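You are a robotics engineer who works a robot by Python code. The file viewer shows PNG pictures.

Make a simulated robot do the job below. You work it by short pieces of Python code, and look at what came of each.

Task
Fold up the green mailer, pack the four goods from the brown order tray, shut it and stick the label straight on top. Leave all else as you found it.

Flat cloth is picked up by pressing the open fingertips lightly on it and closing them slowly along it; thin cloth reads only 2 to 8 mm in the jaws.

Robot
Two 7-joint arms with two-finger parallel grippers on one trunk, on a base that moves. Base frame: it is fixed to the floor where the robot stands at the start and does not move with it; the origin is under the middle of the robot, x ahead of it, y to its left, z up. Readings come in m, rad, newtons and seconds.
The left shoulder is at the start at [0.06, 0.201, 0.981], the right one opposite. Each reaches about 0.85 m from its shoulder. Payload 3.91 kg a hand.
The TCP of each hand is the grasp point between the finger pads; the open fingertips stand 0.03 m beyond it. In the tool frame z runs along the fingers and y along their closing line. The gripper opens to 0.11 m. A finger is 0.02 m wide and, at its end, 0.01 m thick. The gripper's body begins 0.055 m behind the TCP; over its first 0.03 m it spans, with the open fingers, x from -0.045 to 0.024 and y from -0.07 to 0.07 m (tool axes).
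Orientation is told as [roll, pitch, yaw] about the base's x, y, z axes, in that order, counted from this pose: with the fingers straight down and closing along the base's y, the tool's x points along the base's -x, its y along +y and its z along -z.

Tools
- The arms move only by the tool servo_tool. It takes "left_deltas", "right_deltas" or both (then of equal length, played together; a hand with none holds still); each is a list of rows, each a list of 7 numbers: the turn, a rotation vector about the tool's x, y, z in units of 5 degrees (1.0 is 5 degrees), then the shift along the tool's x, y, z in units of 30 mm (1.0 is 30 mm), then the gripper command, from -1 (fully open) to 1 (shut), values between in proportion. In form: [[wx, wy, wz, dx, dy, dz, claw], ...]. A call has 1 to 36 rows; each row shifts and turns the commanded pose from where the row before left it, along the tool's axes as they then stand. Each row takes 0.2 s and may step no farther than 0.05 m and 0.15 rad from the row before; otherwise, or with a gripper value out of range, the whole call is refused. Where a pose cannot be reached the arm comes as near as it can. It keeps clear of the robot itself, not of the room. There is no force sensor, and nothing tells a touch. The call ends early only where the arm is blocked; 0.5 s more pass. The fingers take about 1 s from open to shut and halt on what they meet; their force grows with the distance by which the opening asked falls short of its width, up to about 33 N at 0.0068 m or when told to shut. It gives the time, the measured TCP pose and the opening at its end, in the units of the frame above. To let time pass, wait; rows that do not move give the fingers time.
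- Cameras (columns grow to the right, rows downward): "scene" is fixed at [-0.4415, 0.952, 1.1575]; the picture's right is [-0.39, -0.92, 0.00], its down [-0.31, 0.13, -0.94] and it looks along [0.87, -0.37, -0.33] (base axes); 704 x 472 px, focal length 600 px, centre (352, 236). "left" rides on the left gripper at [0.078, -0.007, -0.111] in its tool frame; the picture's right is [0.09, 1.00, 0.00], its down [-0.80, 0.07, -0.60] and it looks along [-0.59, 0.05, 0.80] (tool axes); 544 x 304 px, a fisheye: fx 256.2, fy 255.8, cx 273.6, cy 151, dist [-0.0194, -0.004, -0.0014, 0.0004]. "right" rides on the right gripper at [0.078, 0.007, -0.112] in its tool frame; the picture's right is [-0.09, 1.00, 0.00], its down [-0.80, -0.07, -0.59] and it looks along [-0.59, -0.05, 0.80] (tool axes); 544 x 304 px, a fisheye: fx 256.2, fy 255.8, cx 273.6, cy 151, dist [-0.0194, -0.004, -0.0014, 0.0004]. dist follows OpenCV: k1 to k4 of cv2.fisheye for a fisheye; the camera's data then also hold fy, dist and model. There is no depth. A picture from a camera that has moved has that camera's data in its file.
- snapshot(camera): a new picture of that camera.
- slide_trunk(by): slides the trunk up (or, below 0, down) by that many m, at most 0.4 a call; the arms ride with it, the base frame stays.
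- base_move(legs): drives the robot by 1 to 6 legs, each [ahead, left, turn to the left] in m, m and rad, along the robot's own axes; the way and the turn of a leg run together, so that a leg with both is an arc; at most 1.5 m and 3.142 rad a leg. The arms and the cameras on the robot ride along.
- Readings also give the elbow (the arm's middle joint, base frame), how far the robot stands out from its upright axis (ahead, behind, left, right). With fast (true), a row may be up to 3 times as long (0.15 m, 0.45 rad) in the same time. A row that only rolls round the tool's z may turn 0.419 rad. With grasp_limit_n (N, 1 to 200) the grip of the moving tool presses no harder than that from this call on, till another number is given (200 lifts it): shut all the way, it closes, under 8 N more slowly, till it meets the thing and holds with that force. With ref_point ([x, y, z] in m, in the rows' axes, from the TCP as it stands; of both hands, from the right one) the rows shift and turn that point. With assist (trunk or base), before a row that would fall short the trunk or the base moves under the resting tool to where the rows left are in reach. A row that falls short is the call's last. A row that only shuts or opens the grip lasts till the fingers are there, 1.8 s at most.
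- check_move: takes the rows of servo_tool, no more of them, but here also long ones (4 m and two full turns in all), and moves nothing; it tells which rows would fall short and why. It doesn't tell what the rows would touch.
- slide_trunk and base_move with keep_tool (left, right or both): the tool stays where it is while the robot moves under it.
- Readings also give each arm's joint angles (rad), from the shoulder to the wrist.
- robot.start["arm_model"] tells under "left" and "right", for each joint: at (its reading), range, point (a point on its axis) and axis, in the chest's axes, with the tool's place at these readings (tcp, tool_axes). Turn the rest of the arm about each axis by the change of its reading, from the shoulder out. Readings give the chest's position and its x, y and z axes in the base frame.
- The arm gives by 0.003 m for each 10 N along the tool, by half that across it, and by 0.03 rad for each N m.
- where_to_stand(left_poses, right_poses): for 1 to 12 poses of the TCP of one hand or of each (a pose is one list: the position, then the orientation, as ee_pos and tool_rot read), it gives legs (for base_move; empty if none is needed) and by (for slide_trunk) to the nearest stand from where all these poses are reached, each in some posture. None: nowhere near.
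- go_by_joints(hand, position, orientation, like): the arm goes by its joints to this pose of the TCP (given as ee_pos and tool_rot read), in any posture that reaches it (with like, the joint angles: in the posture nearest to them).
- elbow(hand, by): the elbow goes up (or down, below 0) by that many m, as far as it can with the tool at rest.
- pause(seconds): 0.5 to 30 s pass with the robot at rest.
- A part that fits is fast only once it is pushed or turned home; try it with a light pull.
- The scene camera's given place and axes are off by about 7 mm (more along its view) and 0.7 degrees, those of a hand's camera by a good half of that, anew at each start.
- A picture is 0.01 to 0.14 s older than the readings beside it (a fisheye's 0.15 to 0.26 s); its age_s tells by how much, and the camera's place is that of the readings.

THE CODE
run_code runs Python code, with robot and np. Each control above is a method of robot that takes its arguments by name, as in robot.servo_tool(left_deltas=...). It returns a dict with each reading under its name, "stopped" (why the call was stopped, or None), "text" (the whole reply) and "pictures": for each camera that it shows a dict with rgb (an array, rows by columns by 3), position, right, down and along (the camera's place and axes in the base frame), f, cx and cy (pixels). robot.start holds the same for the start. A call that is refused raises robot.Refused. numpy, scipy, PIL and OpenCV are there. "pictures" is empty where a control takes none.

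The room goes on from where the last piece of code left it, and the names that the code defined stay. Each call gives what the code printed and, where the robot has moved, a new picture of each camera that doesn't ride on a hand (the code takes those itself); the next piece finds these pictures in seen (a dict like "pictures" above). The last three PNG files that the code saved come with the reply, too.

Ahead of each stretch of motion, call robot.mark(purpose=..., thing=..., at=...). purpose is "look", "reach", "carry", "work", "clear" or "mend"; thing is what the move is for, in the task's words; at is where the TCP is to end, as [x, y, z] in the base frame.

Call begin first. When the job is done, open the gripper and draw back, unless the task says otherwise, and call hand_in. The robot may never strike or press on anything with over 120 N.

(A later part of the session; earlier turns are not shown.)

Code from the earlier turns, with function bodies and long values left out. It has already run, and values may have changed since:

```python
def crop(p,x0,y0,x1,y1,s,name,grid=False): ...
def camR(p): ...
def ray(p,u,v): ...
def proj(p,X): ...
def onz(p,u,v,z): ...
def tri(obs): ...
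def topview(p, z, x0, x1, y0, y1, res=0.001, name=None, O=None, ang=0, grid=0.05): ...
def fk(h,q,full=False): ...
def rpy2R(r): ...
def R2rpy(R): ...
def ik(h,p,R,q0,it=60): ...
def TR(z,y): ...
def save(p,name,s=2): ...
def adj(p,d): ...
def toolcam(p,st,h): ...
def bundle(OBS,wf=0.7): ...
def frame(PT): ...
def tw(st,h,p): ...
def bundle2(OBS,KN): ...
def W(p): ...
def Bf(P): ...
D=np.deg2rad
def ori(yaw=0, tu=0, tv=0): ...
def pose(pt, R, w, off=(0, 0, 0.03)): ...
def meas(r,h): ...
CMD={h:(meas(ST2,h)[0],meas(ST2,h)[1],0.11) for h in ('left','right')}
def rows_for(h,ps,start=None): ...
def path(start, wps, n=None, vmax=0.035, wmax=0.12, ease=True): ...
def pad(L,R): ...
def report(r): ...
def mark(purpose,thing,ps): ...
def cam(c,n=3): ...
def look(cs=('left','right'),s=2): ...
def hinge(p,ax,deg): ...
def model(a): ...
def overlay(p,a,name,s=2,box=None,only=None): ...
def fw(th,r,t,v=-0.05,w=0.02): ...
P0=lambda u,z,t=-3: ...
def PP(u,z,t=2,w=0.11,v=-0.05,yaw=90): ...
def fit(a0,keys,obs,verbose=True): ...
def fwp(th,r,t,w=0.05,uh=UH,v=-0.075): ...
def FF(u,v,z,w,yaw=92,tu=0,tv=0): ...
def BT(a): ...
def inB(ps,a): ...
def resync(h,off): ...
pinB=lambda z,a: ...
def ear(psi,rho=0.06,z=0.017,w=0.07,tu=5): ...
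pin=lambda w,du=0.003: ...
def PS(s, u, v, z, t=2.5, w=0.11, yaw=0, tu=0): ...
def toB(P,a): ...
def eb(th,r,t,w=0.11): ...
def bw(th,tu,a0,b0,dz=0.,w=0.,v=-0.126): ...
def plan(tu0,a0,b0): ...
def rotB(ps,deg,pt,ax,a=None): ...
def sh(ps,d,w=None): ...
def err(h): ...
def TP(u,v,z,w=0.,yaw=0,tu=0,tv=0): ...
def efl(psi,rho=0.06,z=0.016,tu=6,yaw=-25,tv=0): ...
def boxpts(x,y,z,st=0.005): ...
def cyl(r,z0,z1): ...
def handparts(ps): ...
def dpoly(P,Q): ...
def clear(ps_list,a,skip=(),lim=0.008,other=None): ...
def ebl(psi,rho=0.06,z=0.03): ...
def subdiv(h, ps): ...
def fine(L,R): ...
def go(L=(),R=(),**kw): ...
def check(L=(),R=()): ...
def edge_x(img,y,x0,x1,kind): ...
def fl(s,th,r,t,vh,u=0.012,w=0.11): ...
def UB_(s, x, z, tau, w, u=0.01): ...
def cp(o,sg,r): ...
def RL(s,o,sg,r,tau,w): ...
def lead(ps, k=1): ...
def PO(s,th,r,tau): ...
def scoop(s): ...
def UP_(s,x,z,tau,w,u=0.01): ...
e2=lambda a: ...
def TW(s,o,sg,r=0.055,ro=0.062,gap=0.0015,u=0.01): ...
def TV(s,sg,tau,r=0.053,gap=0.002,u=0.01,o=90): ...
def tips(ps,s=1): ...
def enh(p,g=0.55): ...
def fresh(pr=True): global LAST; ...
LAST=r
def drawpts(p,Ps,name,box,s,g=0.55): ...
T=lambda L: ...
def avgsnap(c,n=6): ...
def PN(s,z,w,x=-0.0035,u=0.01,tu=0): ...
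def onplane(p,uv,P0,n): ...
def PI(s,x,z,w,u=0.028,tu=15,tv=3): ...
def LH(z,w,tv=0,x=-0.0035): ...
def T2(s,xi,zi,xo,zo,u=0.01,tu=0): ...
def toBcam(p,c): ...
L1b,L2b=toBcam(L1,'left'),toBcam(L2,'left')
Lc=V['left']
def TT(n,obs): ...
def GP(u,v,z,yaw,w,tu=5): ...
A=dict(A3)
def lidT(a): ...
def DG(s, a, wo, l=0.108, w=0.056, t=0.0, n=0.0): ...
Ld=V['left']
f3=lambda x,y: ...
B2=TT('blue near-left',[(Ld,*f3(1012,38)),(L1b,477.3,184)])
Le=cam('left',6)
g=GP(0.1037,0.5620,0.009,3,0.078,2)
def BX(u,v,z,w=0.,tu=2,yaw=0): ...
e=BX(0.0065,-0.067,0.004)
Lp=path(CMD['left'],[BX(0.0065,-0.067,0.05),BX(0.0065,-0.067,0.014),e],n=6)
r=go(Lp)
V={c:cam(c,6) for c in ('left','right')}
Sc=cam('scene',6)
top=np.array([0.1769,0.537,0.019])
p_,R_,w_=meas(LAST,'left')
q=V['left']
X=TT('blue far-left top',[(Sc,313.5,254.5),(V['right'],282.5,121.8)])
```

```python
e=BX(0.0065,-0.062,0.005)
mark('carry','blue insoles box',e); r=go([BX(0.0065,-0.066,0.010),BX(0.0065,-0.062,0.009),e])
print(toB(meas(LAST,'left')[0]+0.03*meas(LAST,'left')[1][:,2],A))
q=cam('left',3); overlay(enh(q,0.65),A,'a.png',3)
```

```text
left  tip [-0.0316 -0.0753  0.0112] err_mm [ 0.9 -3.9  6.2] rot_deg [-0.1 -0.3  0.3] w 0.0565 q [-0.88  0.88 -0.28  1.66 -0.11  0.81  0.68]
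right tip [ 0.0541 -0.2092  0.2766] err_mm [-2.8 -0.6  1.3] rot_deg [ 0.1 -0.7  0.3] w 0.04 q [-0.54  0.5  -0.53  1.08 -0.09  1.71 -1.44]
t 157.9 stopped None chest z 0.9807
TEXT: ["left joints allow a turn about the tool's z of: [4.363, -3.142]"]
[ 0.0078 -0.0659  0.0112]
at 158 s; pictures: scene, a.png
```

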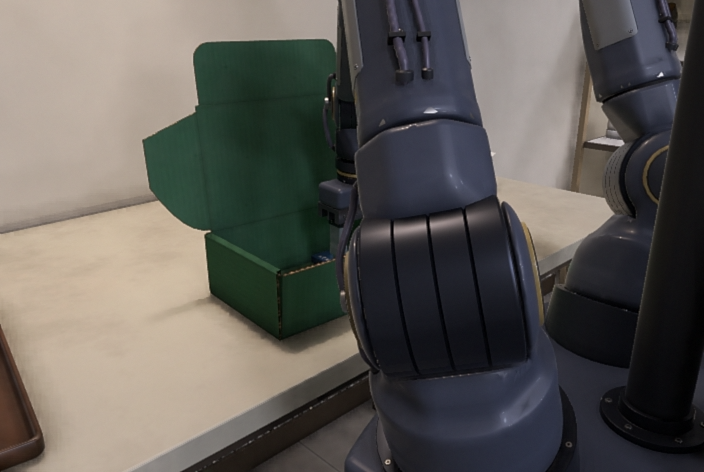

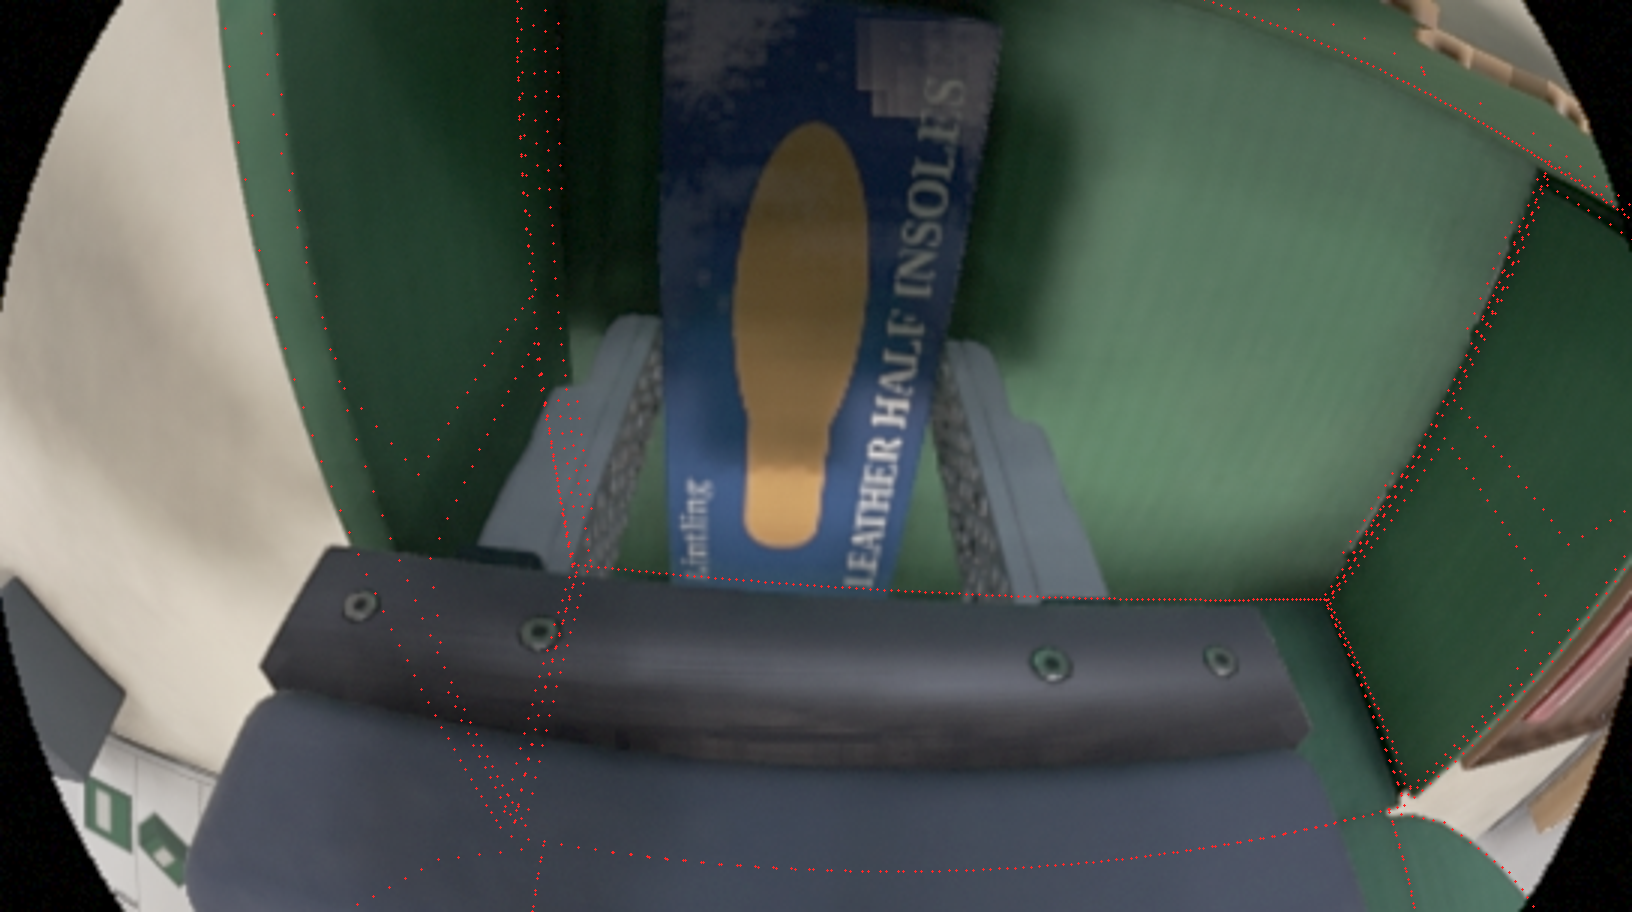

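```python
e=BX(0.0065,-0.062,0.010,0.066)
mark('clear','blue insoles box',BX(0.0,-0.05,0.11)); r=go([e,e],quiet=True); print(r['left_width'],err('left'))
g=GP(0.1335,0.404,0.007,-15.3,0.056,3)
Lp=path(CMD['left'],[BX(0.0065,-0.062,0.05,0.066),BX(0.004,-0.052,0.106,0.066),BX(0.0,0.05,0.125,0.06),BX(0.012,0.25,0.12,0.056,yaw=-4),GP(0.10,0.385,0.09,-14,0.056,3),GP(0.1325,0.404,0.04,-15.3,0.056,3),GP(0.1335,0.404,0.02,-15.3,0.056,3),g],vmax=0.045)
clear(Lp,A,lim=0.006,other=CMD['right']); check(Lp)
mark('reach','red laces box',g); r=go(Lp)
Lf=cam('left',6); save(enh(Lf,0.85),'left.png',3); overlay(enh(cam('right',4),0.7),A,'b.png',5,(230,40,430,230))
```

```text
0.0655 [ 0.2405 -2.0647  1.3183]
19 rows: every row is in reach
left  tip [0.1324 0.4041 0.009 ] err_mm [-1.1  0.2  2. ] rot_deg [-0.1  0.1  0.2] w 0.0568 q [ 0.12  0.83 -0.42  1.11  0.02  1.07 -0.67]
right tip [ 0.0531 -0.2088  0.2758] err_mm [-3.8 -0.1  0.5] rot_deg [ 0.  -0.7  0.3] w 0.04 q [-0.55  0.5  -0.53  1.08 -0.1   1.71 -1.43]
t 164.3 stopped None chest z 0.9807
TEXT: ["left joints allow a turn about the tool's z of: [2.618, -4.189]"]
at 164 s; pictures: scene, left.png, b.png
```

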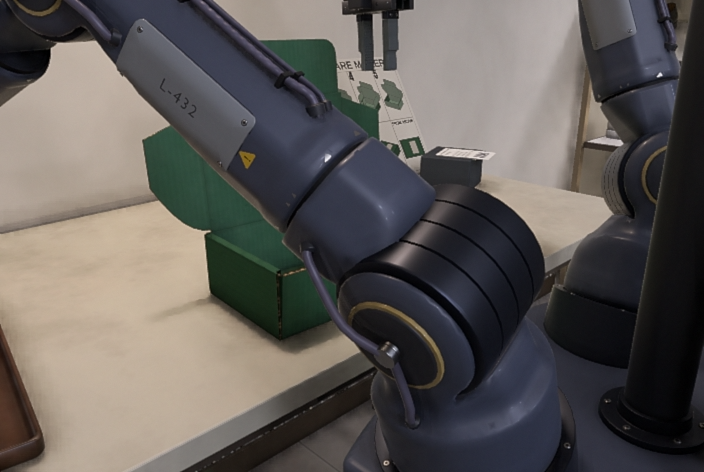

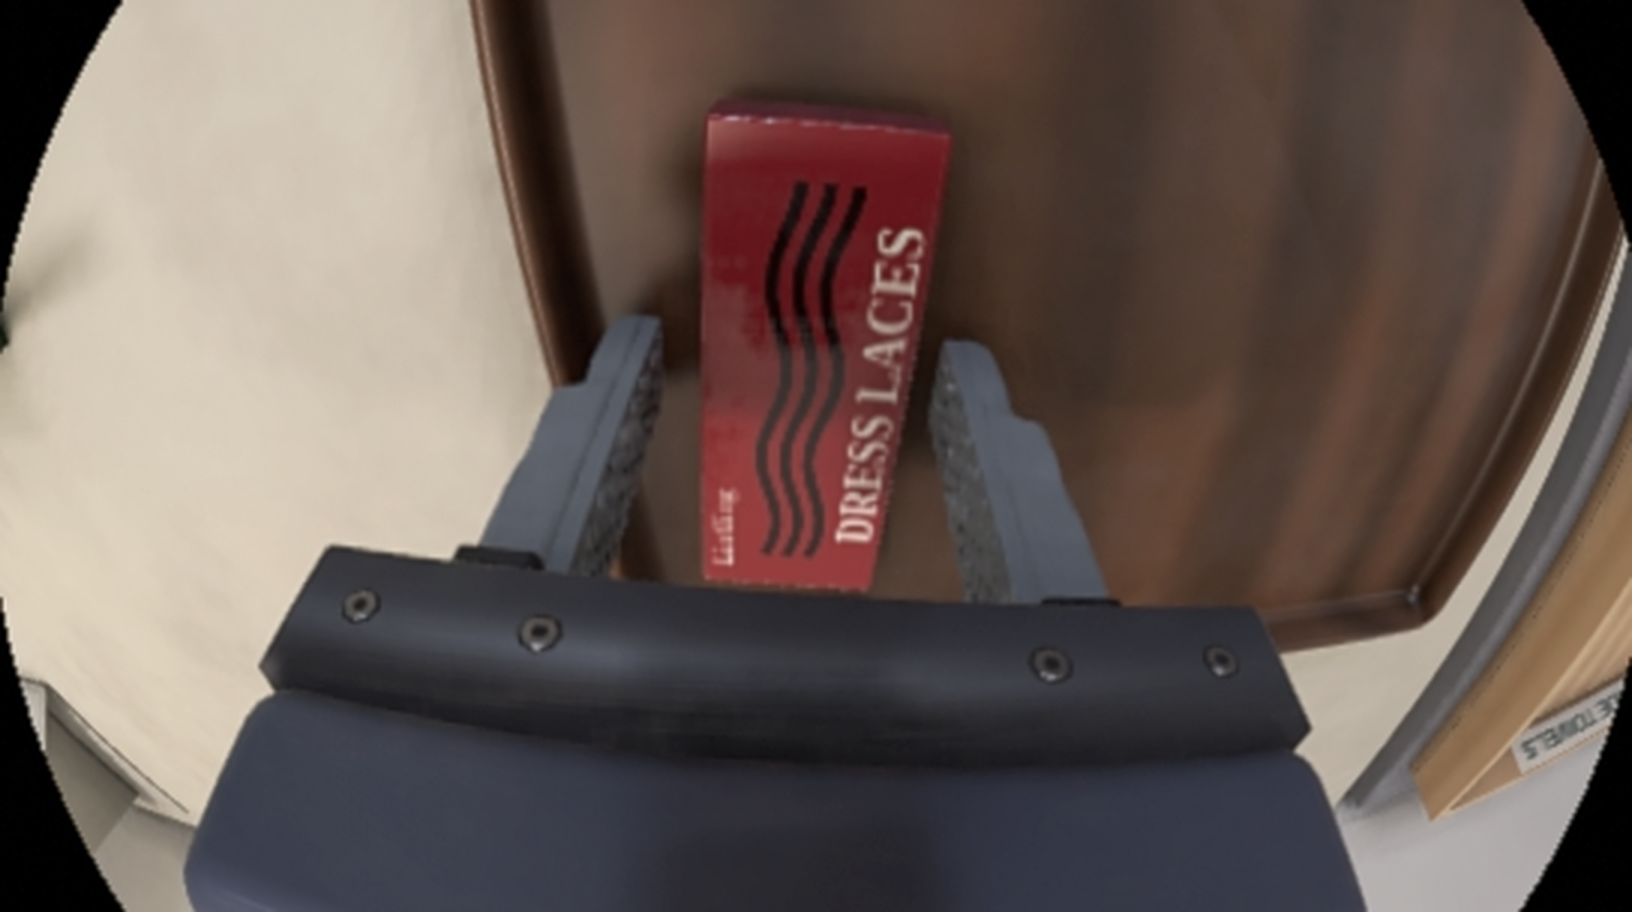

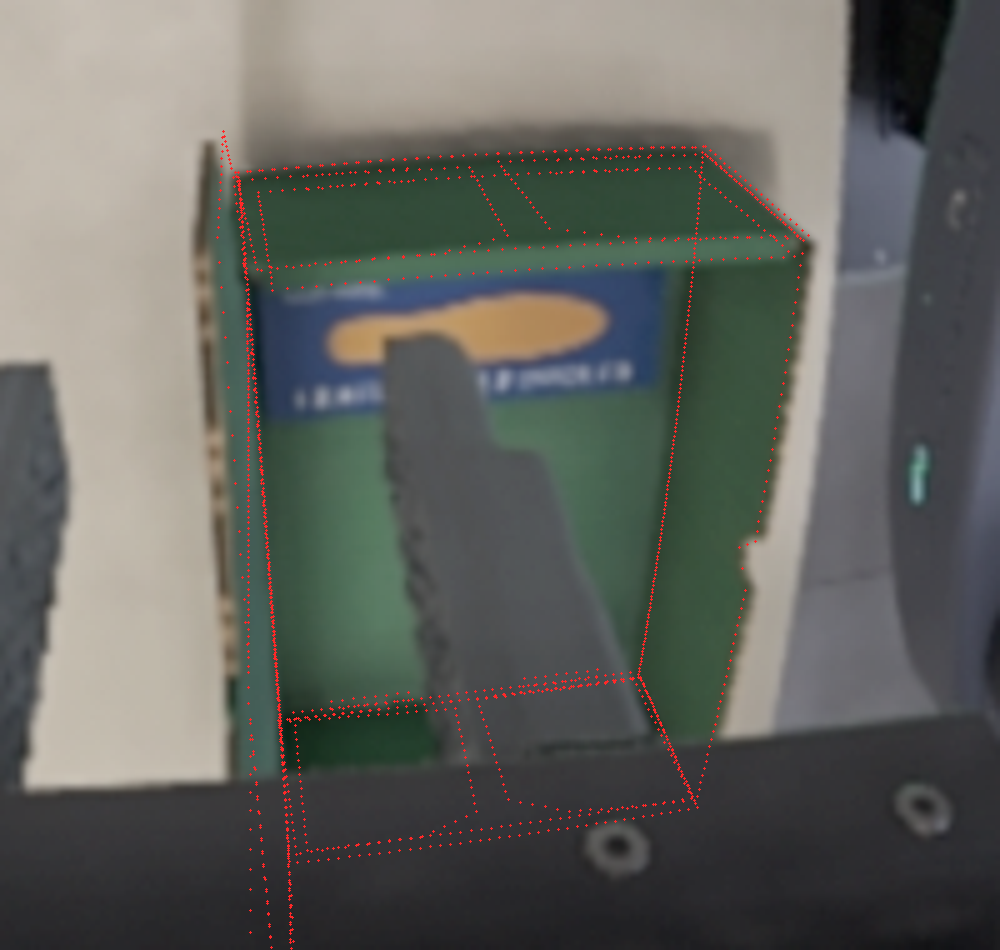

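```python
g=GP(0.134,0.4055,0.005,-15.3,0.056,3)
mark('reach','red laces box',g); r=go([g,(g[0],g[1],0.0)],quiet=True); print(r['left_width'],err('left'))
assert 0.036<r['left_width']<0.045
Lg=cam('left',2); save(enh(Lg,0.85),'a.png',3)
Lp=path(CMD['left'],[GP(0.131,0.404,0.05,-15.3,0.,3),GP(0.085,0.36,0.11,-12,0.,3),BX(0.005,0.24,0.128,tu=3),BX(0.008,0.07,0.125,tu=3),BX(0.012,0.006,0.095,tu=3),BX(0.012,0.004,0.04,tu=3),BX(0.012,0.004,0.014,tu=3)],vmax=0.045)
clear(Lp,A,lim=0.006,other=CMD['right']); check(Lp)
mark('carry','red laces box',BX(0.012,0.004,0.005,tu=3)); r=go(Lp)
print(toB(meas(LAST,'left')[0]+0.03*meas(LAST,'left')[1][:,2],A))
Lh=cam('left',3); overlay(enh(Lh,0.65),A,'b.png',3)
```

```text
0.0407 [-1.2172 -0.6799  2.2411]
18 rows: every row is in reach
left  tip [-0.0238 -0.0062  0.0165] err_mm [-1.1 -0.3  2.5] rot_deg [-0.1 -0.   0.1] w 0.0407 q [-0.79  0.75 -0.32  1.79 -0.15  0.76  0.56]
right tip [ 0.0548 -0.2081  0.2757] err_mm [-2.2  0.6  0.4] rot_deg [ 0.1 -0.7  0.3] w 0.04 q [-0.54  0.5  -0.53  1.08 -0.09  1.71 -1.44]
t 170.6 stopped None chest z 0.9799
TEXT: ["left joints allow a turn about the tool's z of: [4.189, -3.316]"]
[0.011  0.0036 0.0165]
at 171 s; pictures: scene, a.png, b.png
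```

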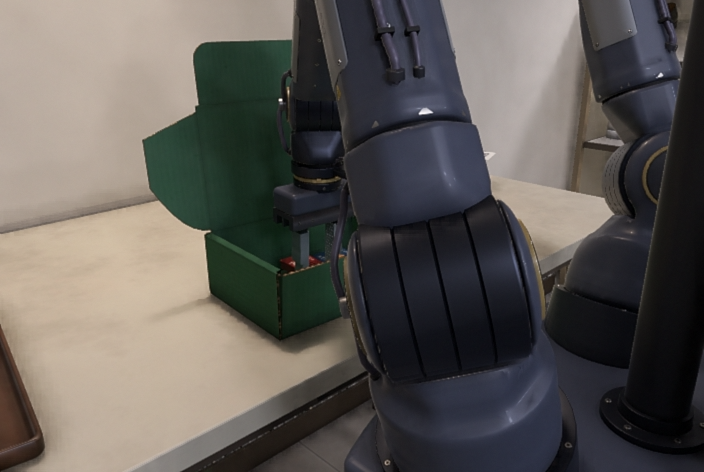

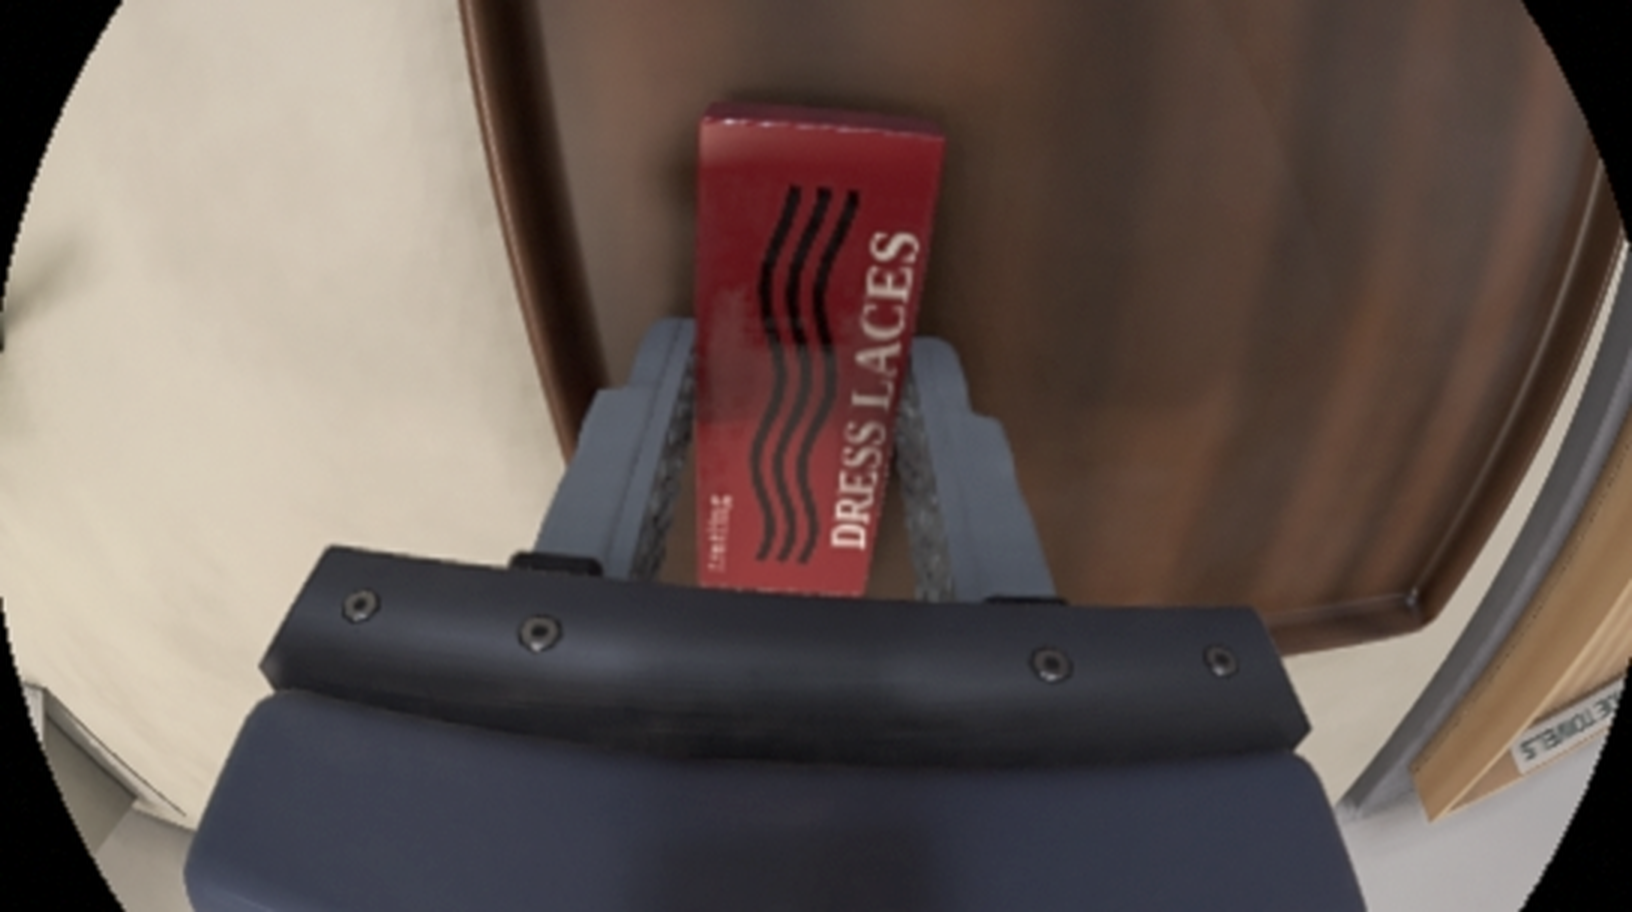

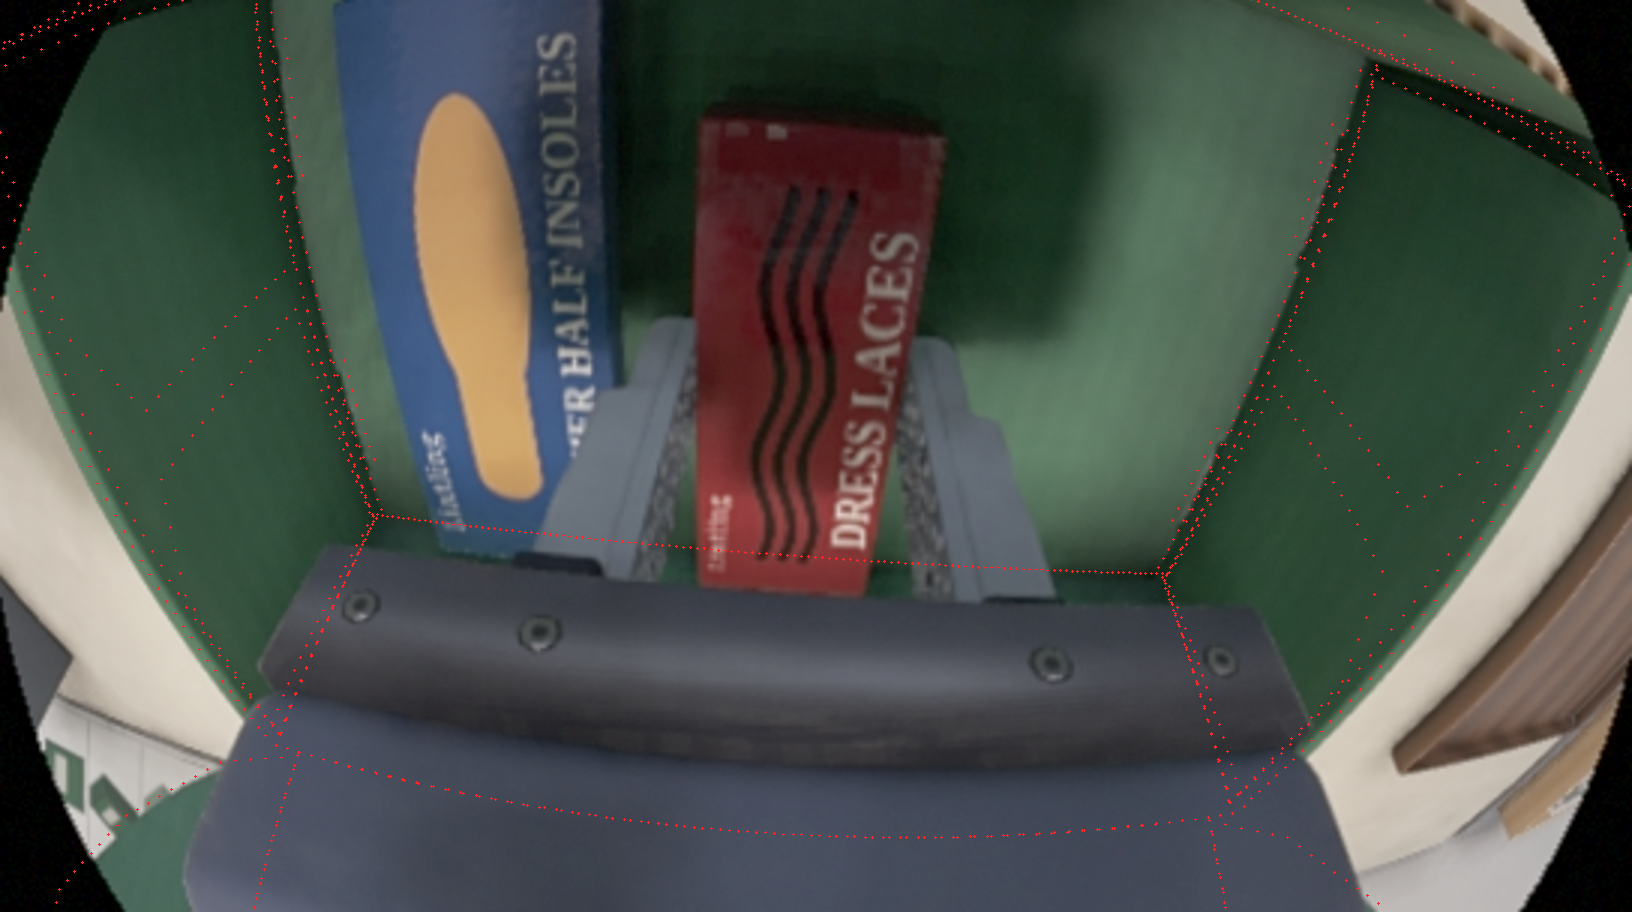

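```python
print(toB(onz(Lh,*f3(606,100),0.014),A),toB(onz(Lh,*f3(440,548),0.014),A),toB(onz(Lh,*f3(335,5),0.014),A))
e=BX(0.013,0.0015,0.003,tu=3)
mark('carry','red laces box',e); r=go([BX(0.013,0.002,0.008,tu=3),e],quiet=True); print(err('left'))
mark('clear','red laces box',BX(0.012,0.01,0.11)); r=go([(e[0],e[1],0.049)],quiet=True); print(r['left_width'])
g=GP(-0.018,0.452,0.06,-24.5,0.08,3)
Lp=path(CMD['left'],[BX(0.013,0.0015,0.05,0.049,3),BX(0.011,0.012,0.105,0.05,3),BX(0.005,0.11,0.122,0.06,3),GP(-0.02,0.33,0.11,-16,0.078,3),g],vmax=0.045)
clear(Lp,A,lim=0.006,other=CMD['right']); check(Lp)
mark('reach','orange heel grips box',GP(-0.018,0.452,0.006,-24.5,0.08,3)); r=go(Lp)
Li=cam('left',6); save(enh(Li,0.85),'left.png',3); overlay(enh(cam('right',4),0.7),A,'b.png',4,(230,40,430,230))
```

```text
[-0.044  -0.0363  0.014 ] [ 0.0833 -0.0967  0.014 ] [-0.0683 -0.0953  0.014 ]
[-0.1494 -0.2357  2.2411]
0.0487
17 rows: every row is in reach
left  tip [-0.0165  0.4525  0.0626] err_mm [1.4 0.5 2.6] rot_deg [-0.1 -0.2  0.3] w 0.0797 q [ 0.14  0.41 -0.51  1.58 -0.05  0.96 -1.01]
right tip [ 0.0552 -0.2083  0.2756] err_mm [-1.7  0.4  0.3] rot_deg [ 0.  -0.7  0.3] w 0.04 q [-0.54  0.5  -0.53  1.08 -0.09  1.71 -1.44]
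t 176.8 stopped None chest z 0.9818
TEXT: ["left joints allow a turn about the tool's z of: [2.269, -4.712]"]
at 177 s; pictures: scene, left.png, b.png
```

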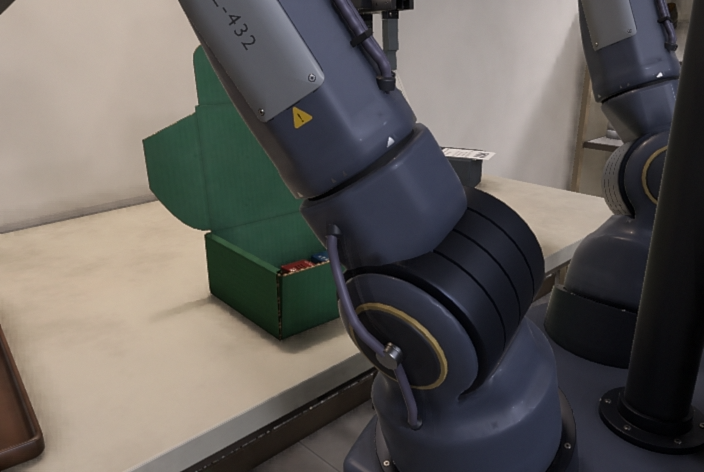

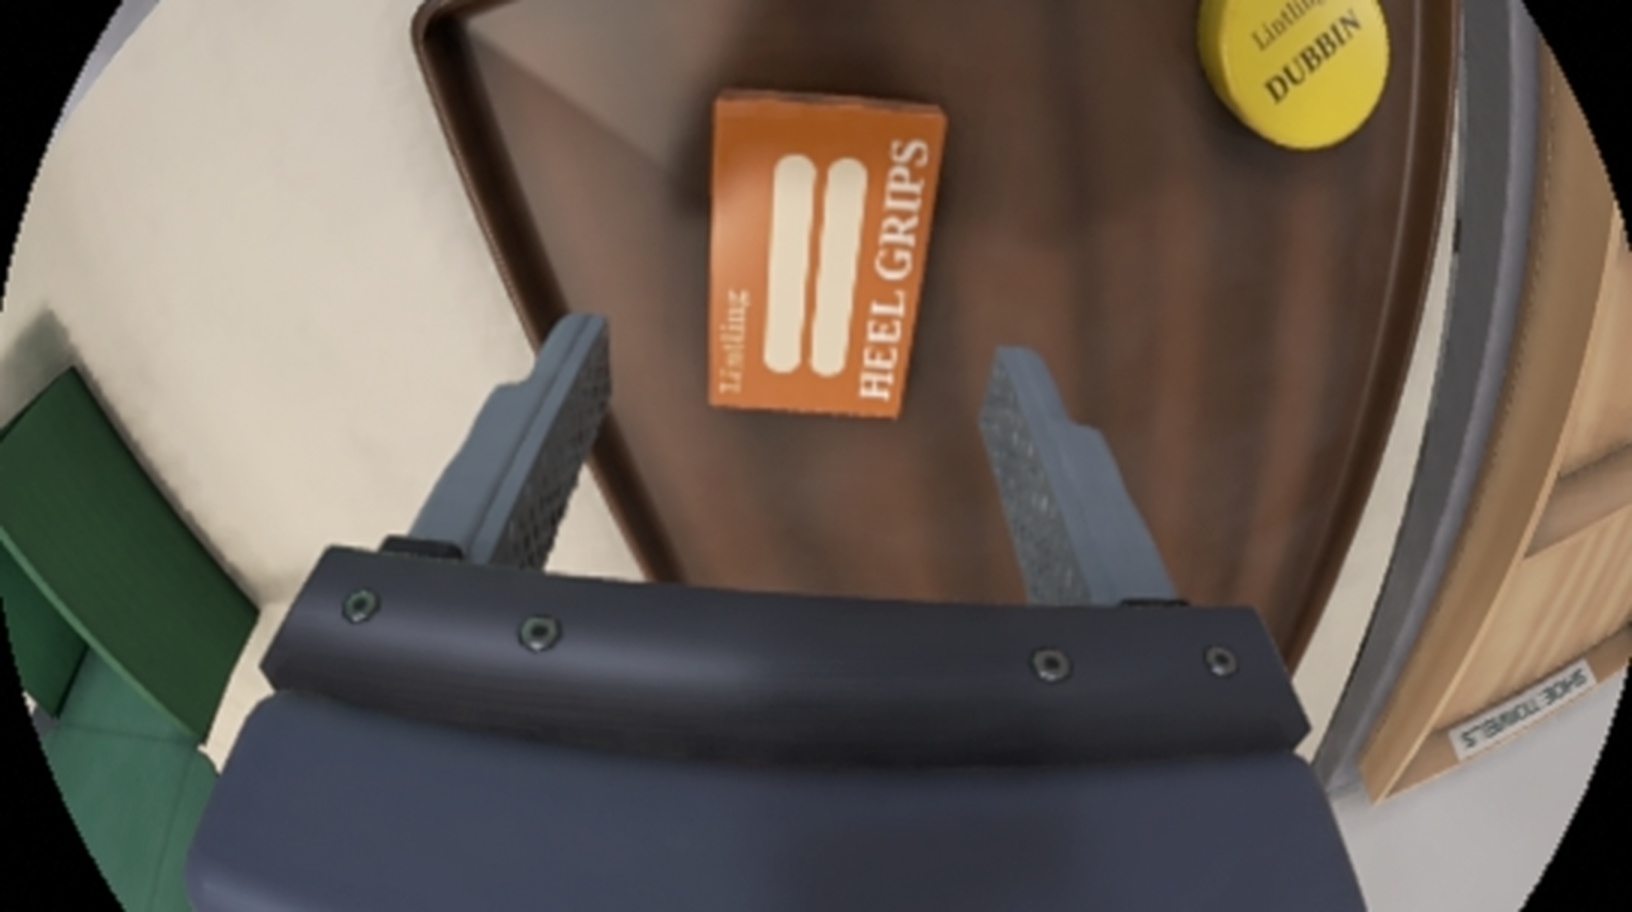

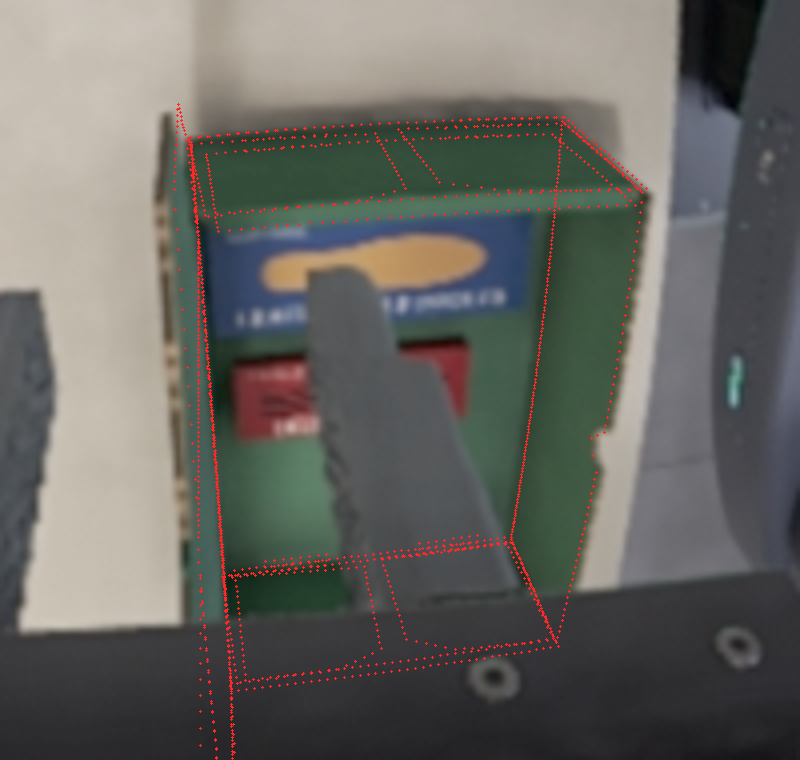

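```python
Xo=TT('orange fl',[(Li,*f3(897,419)),(Ld,*f3(576,13)),(Le,*f3(323,33))])
TT('orange fr',[(Li,*f3(709,404)),(Lc,531.3,138.7)])
z=0.020
Q=np.array([onz(Li,*f3(*p),z) for p in [(715,99),(946,114),(897,419),(709,404)]]); ax=(Q[2]+Q[3]-Q[0]-Q[1])/2; wd=(Q[1]+Q[2]-Q[0]-Q[3])/2; cO=Q.mean(0)
print('centre',cO.round(4),'len',np.linalg.norm(ax).round(4),'wid',np.linalg.norm(wd).round(4),'yaw',np.rad2deg(np.arctan2(ax[1],ax[0])).round(1),np.rad2deg(np.arctan2(-wd[0],wd[1])).round(1))
TT('tin D',[(Li,*f3(1275,92)),(L2b,416.5,153),(L1b,494.3,160)]); TT('tin N',[(Li,*f3(1353,22)),(L2b,435.3,145.5),(L1b,505.3,153.5)])
def circ(P):
    P=np.array(P)[:,:2]; s=np.linalg.lstsq(np.c_[2*P,np.ones(len(P))],(P**2).sum(1),rcond=None)[0]; return s[:2].round(4),(2*np.sqrt(s[2]+s[:2]@s[:2])).round(4)
for z in (0.022,0.026,0.030): print(z,circ([onz(Li,*f3(*p),z) for p in [(1221,30),(1226,80),(1255,128),(1305,150),(1355,132),(1386,85),(1388,40),(1372,2)]]))
crop(enh(Li,0.85),385,0,490,65,10,'a.png',10); topview(enh(Li,0.8),0.026,-0.13,0.06,0.36,0.70,0.0004,'b.png')
```

```text
orange fl [0.0349 0.4613 0.0171] [array([-0.2,  0.9]), array([-0.2, -0.8]), array([ 1.3, -0. ])]
orange fr [0.0111 0.4117 0.0177] [array([0.1, 0.4]), array([ 0.1, -0.3])]
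centre [-0.0201  0.4552  0.02  ] len 0.0886 wid 0.0538 yaw -23.6 -23.6
tin D [-0.0348  0.5852  0.0147] [array([-2.2,  2.5]), array([ 1.7, -0.4]), array([ 0. , -0.3])]
tin N [-0.0516  0.6146  0.014 ] [array([-2.5,  2.6]), array([ 1.7, -0.6]), array([ 0.3, -0.1])]
0.022 (array([-0.0483,  0.5963]), np.float64(0.0548))
0.026 (array([-0.0495,  0.5938]), np.float64(0.0536))
0.03 (array([-0.0507,  0.5912]), np.float64(0.0523))
at 177 s; pictures: a.png, b.png
```

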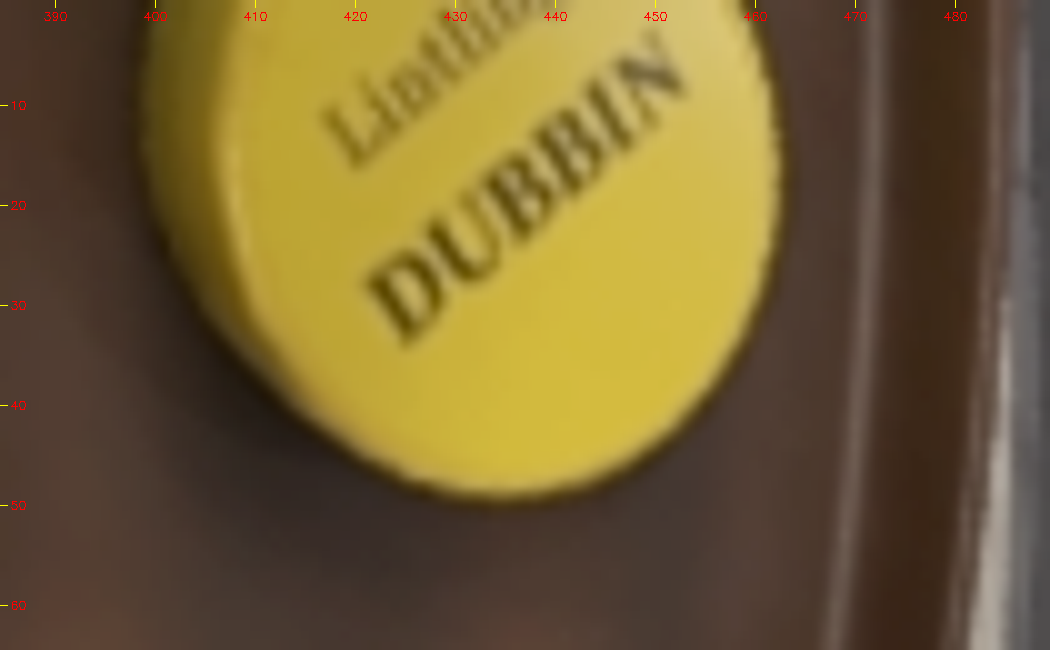

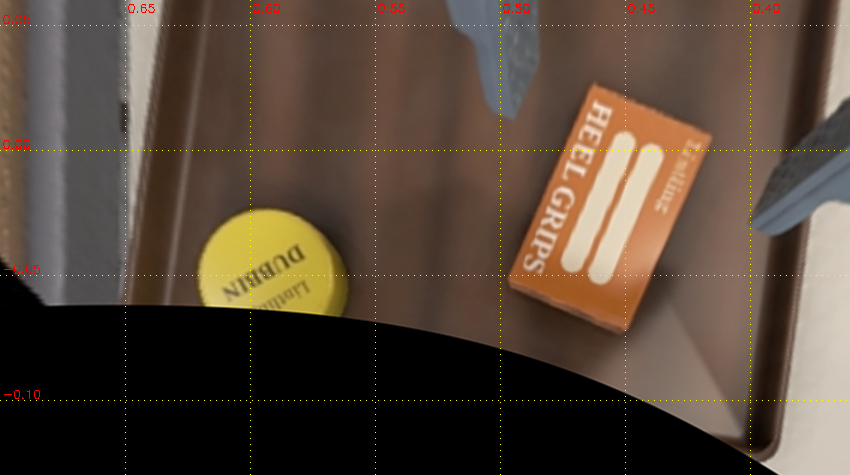

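```python
cO=np.array([onz(Li,*f3(*p),0.0175) for p in [(715,99),(946,114),(897,419),(709,404)]]).mean(0); ya=-23.6
gu,gv=cO[0]-0.006*np.cos(D(ya))-0.001,cO[1]-0.006*np.sin(D(ya))
g=GP(gu,gv,0.0045,ya,0.075,3)
Lp=path(CMD['left'],[GP(gu,gv,0.025,ya,0.075,3),g],n=4)
mark('reach','orange heel grips box',g); r=go(Lp+[(g[0],g[1],0.0)],quiet=True); print(r['left_width'],err('left'))
assert 0.049<r['left_width']<0.059
Lg=cam('left',2); save(enh(Lg,0.85),'a.png',2)
Lp=path(CMD['left'],[GP(gu,gv-0.003,0.05,ya,0.,3),GP(-0.022,0.37,0.11,-18,0.,3),BX(0.012,0.19,0.128,tu=3),BX(0.024,0.095,0.12,tu=3),BX(0.029,0.066,0.09,tu=3),BX(0.029,0.065,0.04,tu=3),BX(0.029,0.065,0.020,tu=3)],vmax=0.045)
clear(Lp,A,lim=0.006,other=CMD['right']); check(Lp)
mark('carry','orange heel grips box',BX(0.030,0.065,0.004,tu=3)); r=go(Lp)
print(toB(meas(LAST,'left')[0]+0.03*meas(LAST,'left')[1][:,2],A))
Lh=cam('left',3); overlay(enh(Lh,0.65),A,'b.png',3)
```

```text
0.0536 [-1.2329 -0.6152  0.4411]
15 rows: every row is in reach
left  tip [-0.0014  0.0517  0.0209] err_mm [ 0.3 -2.   0.9] rot_deg [-0.2  0.1  0.1] w 0.0534 q [-0.68  0.69 -0.36  1.81 -0.16  0.76  0.42]
right tip [ 0.0541 -0.2089  0.2763] err_mm [-2.8 -0.3  1. ] rot_deg [ 0.1 -0.7  0.3] w 0.04 q [-0.55  0.5  -0.53  1.08 -0.09  1.71 -1.44]
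t 185.2 stopped None chest z 0.9817
TEXT: ["left joints allow a turn about the tool's z of: [4.014, -3.491]"]
[0.0294 0.0629 0.0209]
at 185 s; pictures: scene, a.png, b.png
```

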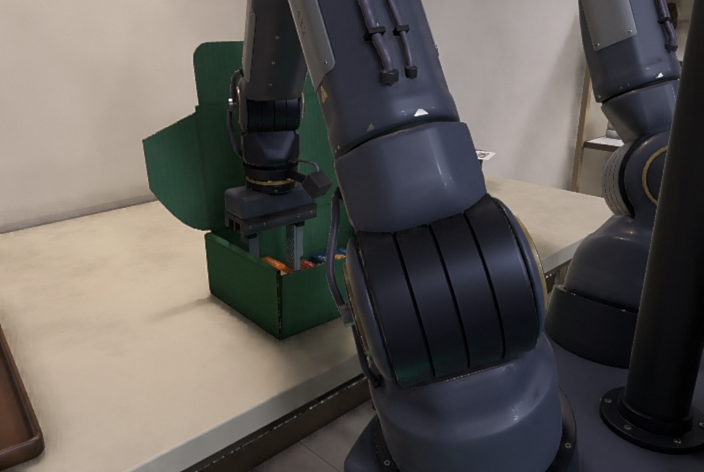

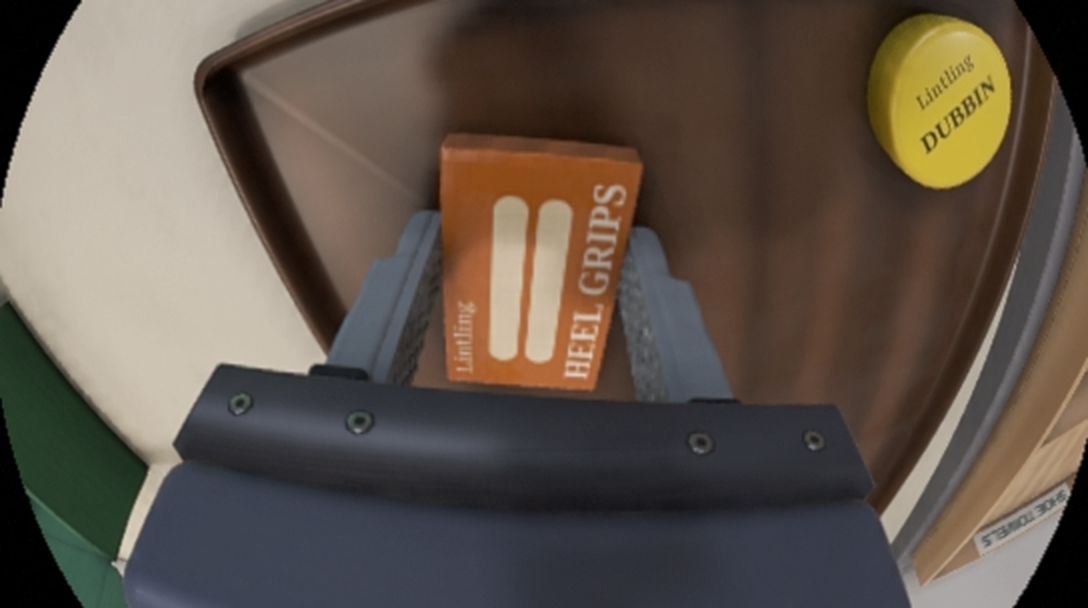

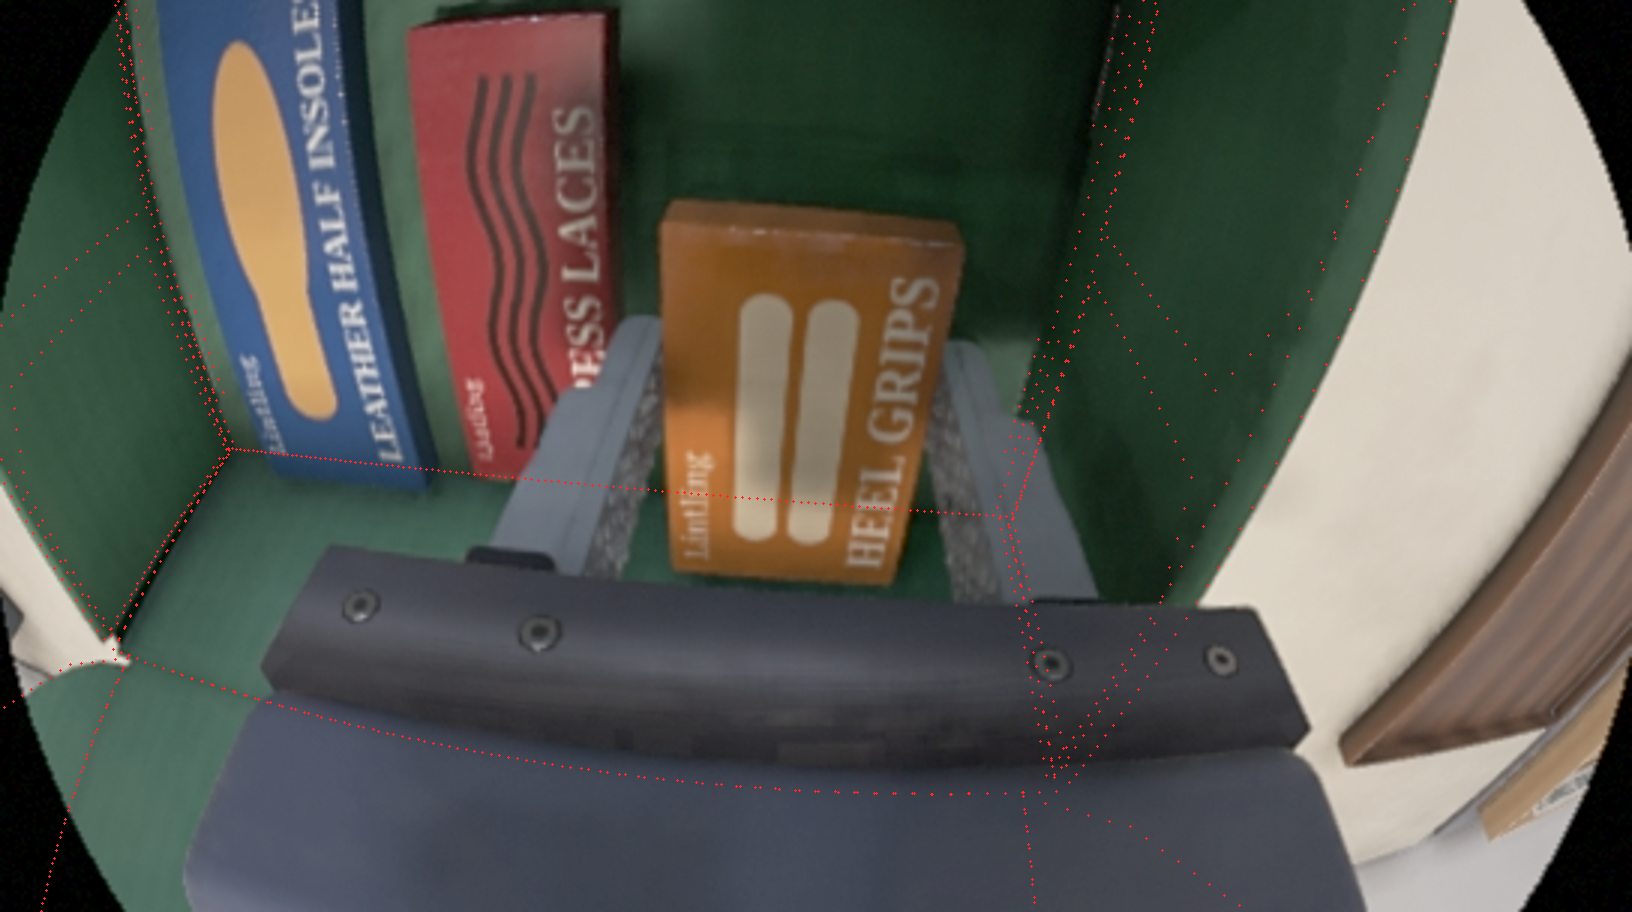

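```python
zt=0.0209+0.0125
print([toB(onz(Lh,*f3(*p),zt),A).round(4) for p in [(660,223),(963,240),(892,584),(671,570)]])
print('red left edge',toB(onz(Lh,*f3(605,13),0.0155),A).round(4),toB(onz(Lh,*f3(608,280),0.0155),A).round(4))
f2=lambda x,y:(x/2-0.25,y/2-0.25)
TT('tin D',[(Li,*f3(1275,92)),(Lg,*f2(928,144))]); TT('tin N',[(Li,*f3(1353,22)),(Lg,*f2(989,87))])
for z in (0.020,0.023,0.026): print(z,circ([onz(Lg,*f2(*p),z) for p in [(891,90),(896,135),(915,174),(948,188),(985,170),(1008,120),(1008,75),(985,32),(950,18),(912,33)]]),circ([onz(Li,*f3(*p),z) for p in [(1221,30),(1226,80),(1255,128),(1305,150),(1355,132),(1386,85),(1388,40),(1372,2)]]))
topview(enh(Lg,0.8),0.023,-0.14,0.03,0.50,0.70,0.0003,'b.png',grid=0.02)
```

```text
[array([-0.0069,  0.036 ,  0.0334]), array([-0.0087,  0.0888,  0.0334]), array([0.0812, 0.09  , 0.0334]), array([0.0821, 0.0359, 0.0334])]
red left edge [-0.0421  0.0214  0.0155] [0.0142 0.0212 0.0155]
tin D [-0.0413  0.5798  0.0283] [array([-0.1,  0.2]), array([ 0.2, -0.2])]
tin N [-0.0567  0.6075  0.0275] [array([-0.3,  0.6]), array([ 0.4, -0.7])]
0.02 (array([-0.0476,  0.599 ]), np.float64(0.0573)) (array([-0.0477,  0.5976]), np.float64(0.0555))
0.023 (array([-0.0491,  0.5962]), np.float64(0.0559)) (array([-0.0486,  0.5957]), np.float64(0.0545))
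0.026 (array([-0.0506,  0.5935]), np.float64(0.0545)) (array([-0.0495,  0.5938]), np.float64(0.0536))
at 185 s; pictures: b.png
```

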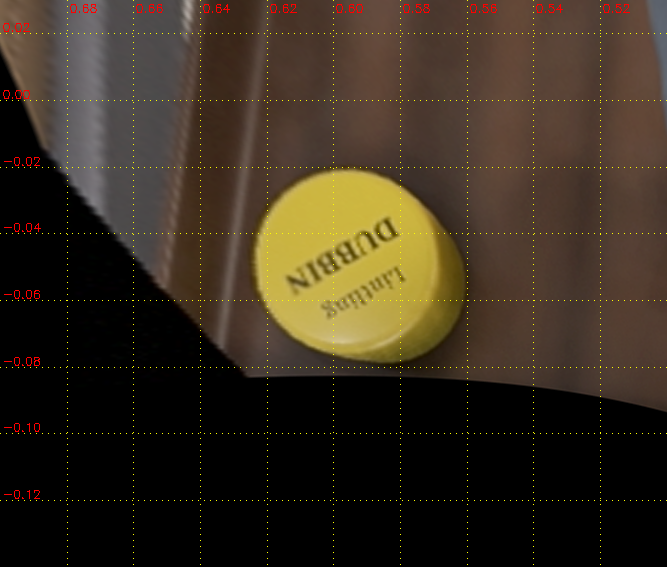

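```python
e=BX(0.0285,0.067,0.004,tu=3)
mark('carry','orange heel grips box',e); r=go([BX(0.0285,0.0665,0.010,tu=3),e],quiet=True); print(err('left'))
mark('clear','orange heel grips box',BX(0.02,0.07,0.11)); r=go([(e[0],e[1],0.062)],quiet=True); print(r['left_width'],err('left'))
g=GP(-0.0495,0.5935,0.008,-10,0.070,3)
Lp=path(CMD['left'],[BX(0.0285,0.067,0.05,0.062,3),BX(0.024,0.072,0.105,0.062,3),BX(0.008,0.17,0.122,0.066,3),GP(-0.04,0.42,0.115,-8,0.07,3),GP(-0.049,0.575,0.08,-10,0.07,3),GP(-0.0495,0.593,0.04,-10,0.07,3),GP(-0.0495,0.5935,0.02,-10,0.07,3),g],vmax=0.045)
clear(Lp,A,lim=0.006,other=CMD['right']); check(Lp)
mark('reach','yellow dubbin tin',g); r=go(Lp)
Li2=cam('left',4); save(enh(Li2,0.85),'left.png',3)
```

```text
[-0.8838 -0.9071  0.4411]
0.0622 [-1.2229 -0.6726  0.1411]
20 rows: every row is in reach
left  tip [-0.0494  0.5913  0.0101] err_mm [ 0.2 -2.2  2.1] rot_deg [ 0.1  0.2 -0.1] w 0.0692 q [ 0.48  0.62 -0.56  1.29  0.18  1.   -1.17]
right tip [ 0.0548 -0.2071  0.2754] err_mm [-2.1  1.6  0.1] rot_deg [ 0.  -0.7  0.3] w 0.04 q [-0.55  0.5  -0.53  1.08 -0.09  1.71 -1.44]
t 191.9 stopped None chest z 0.9804
TEXT: ["left joints allow a turn about the tool's z of: [2.094, -4.712]"]
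at 192 s; pictures: scene, left.png
```

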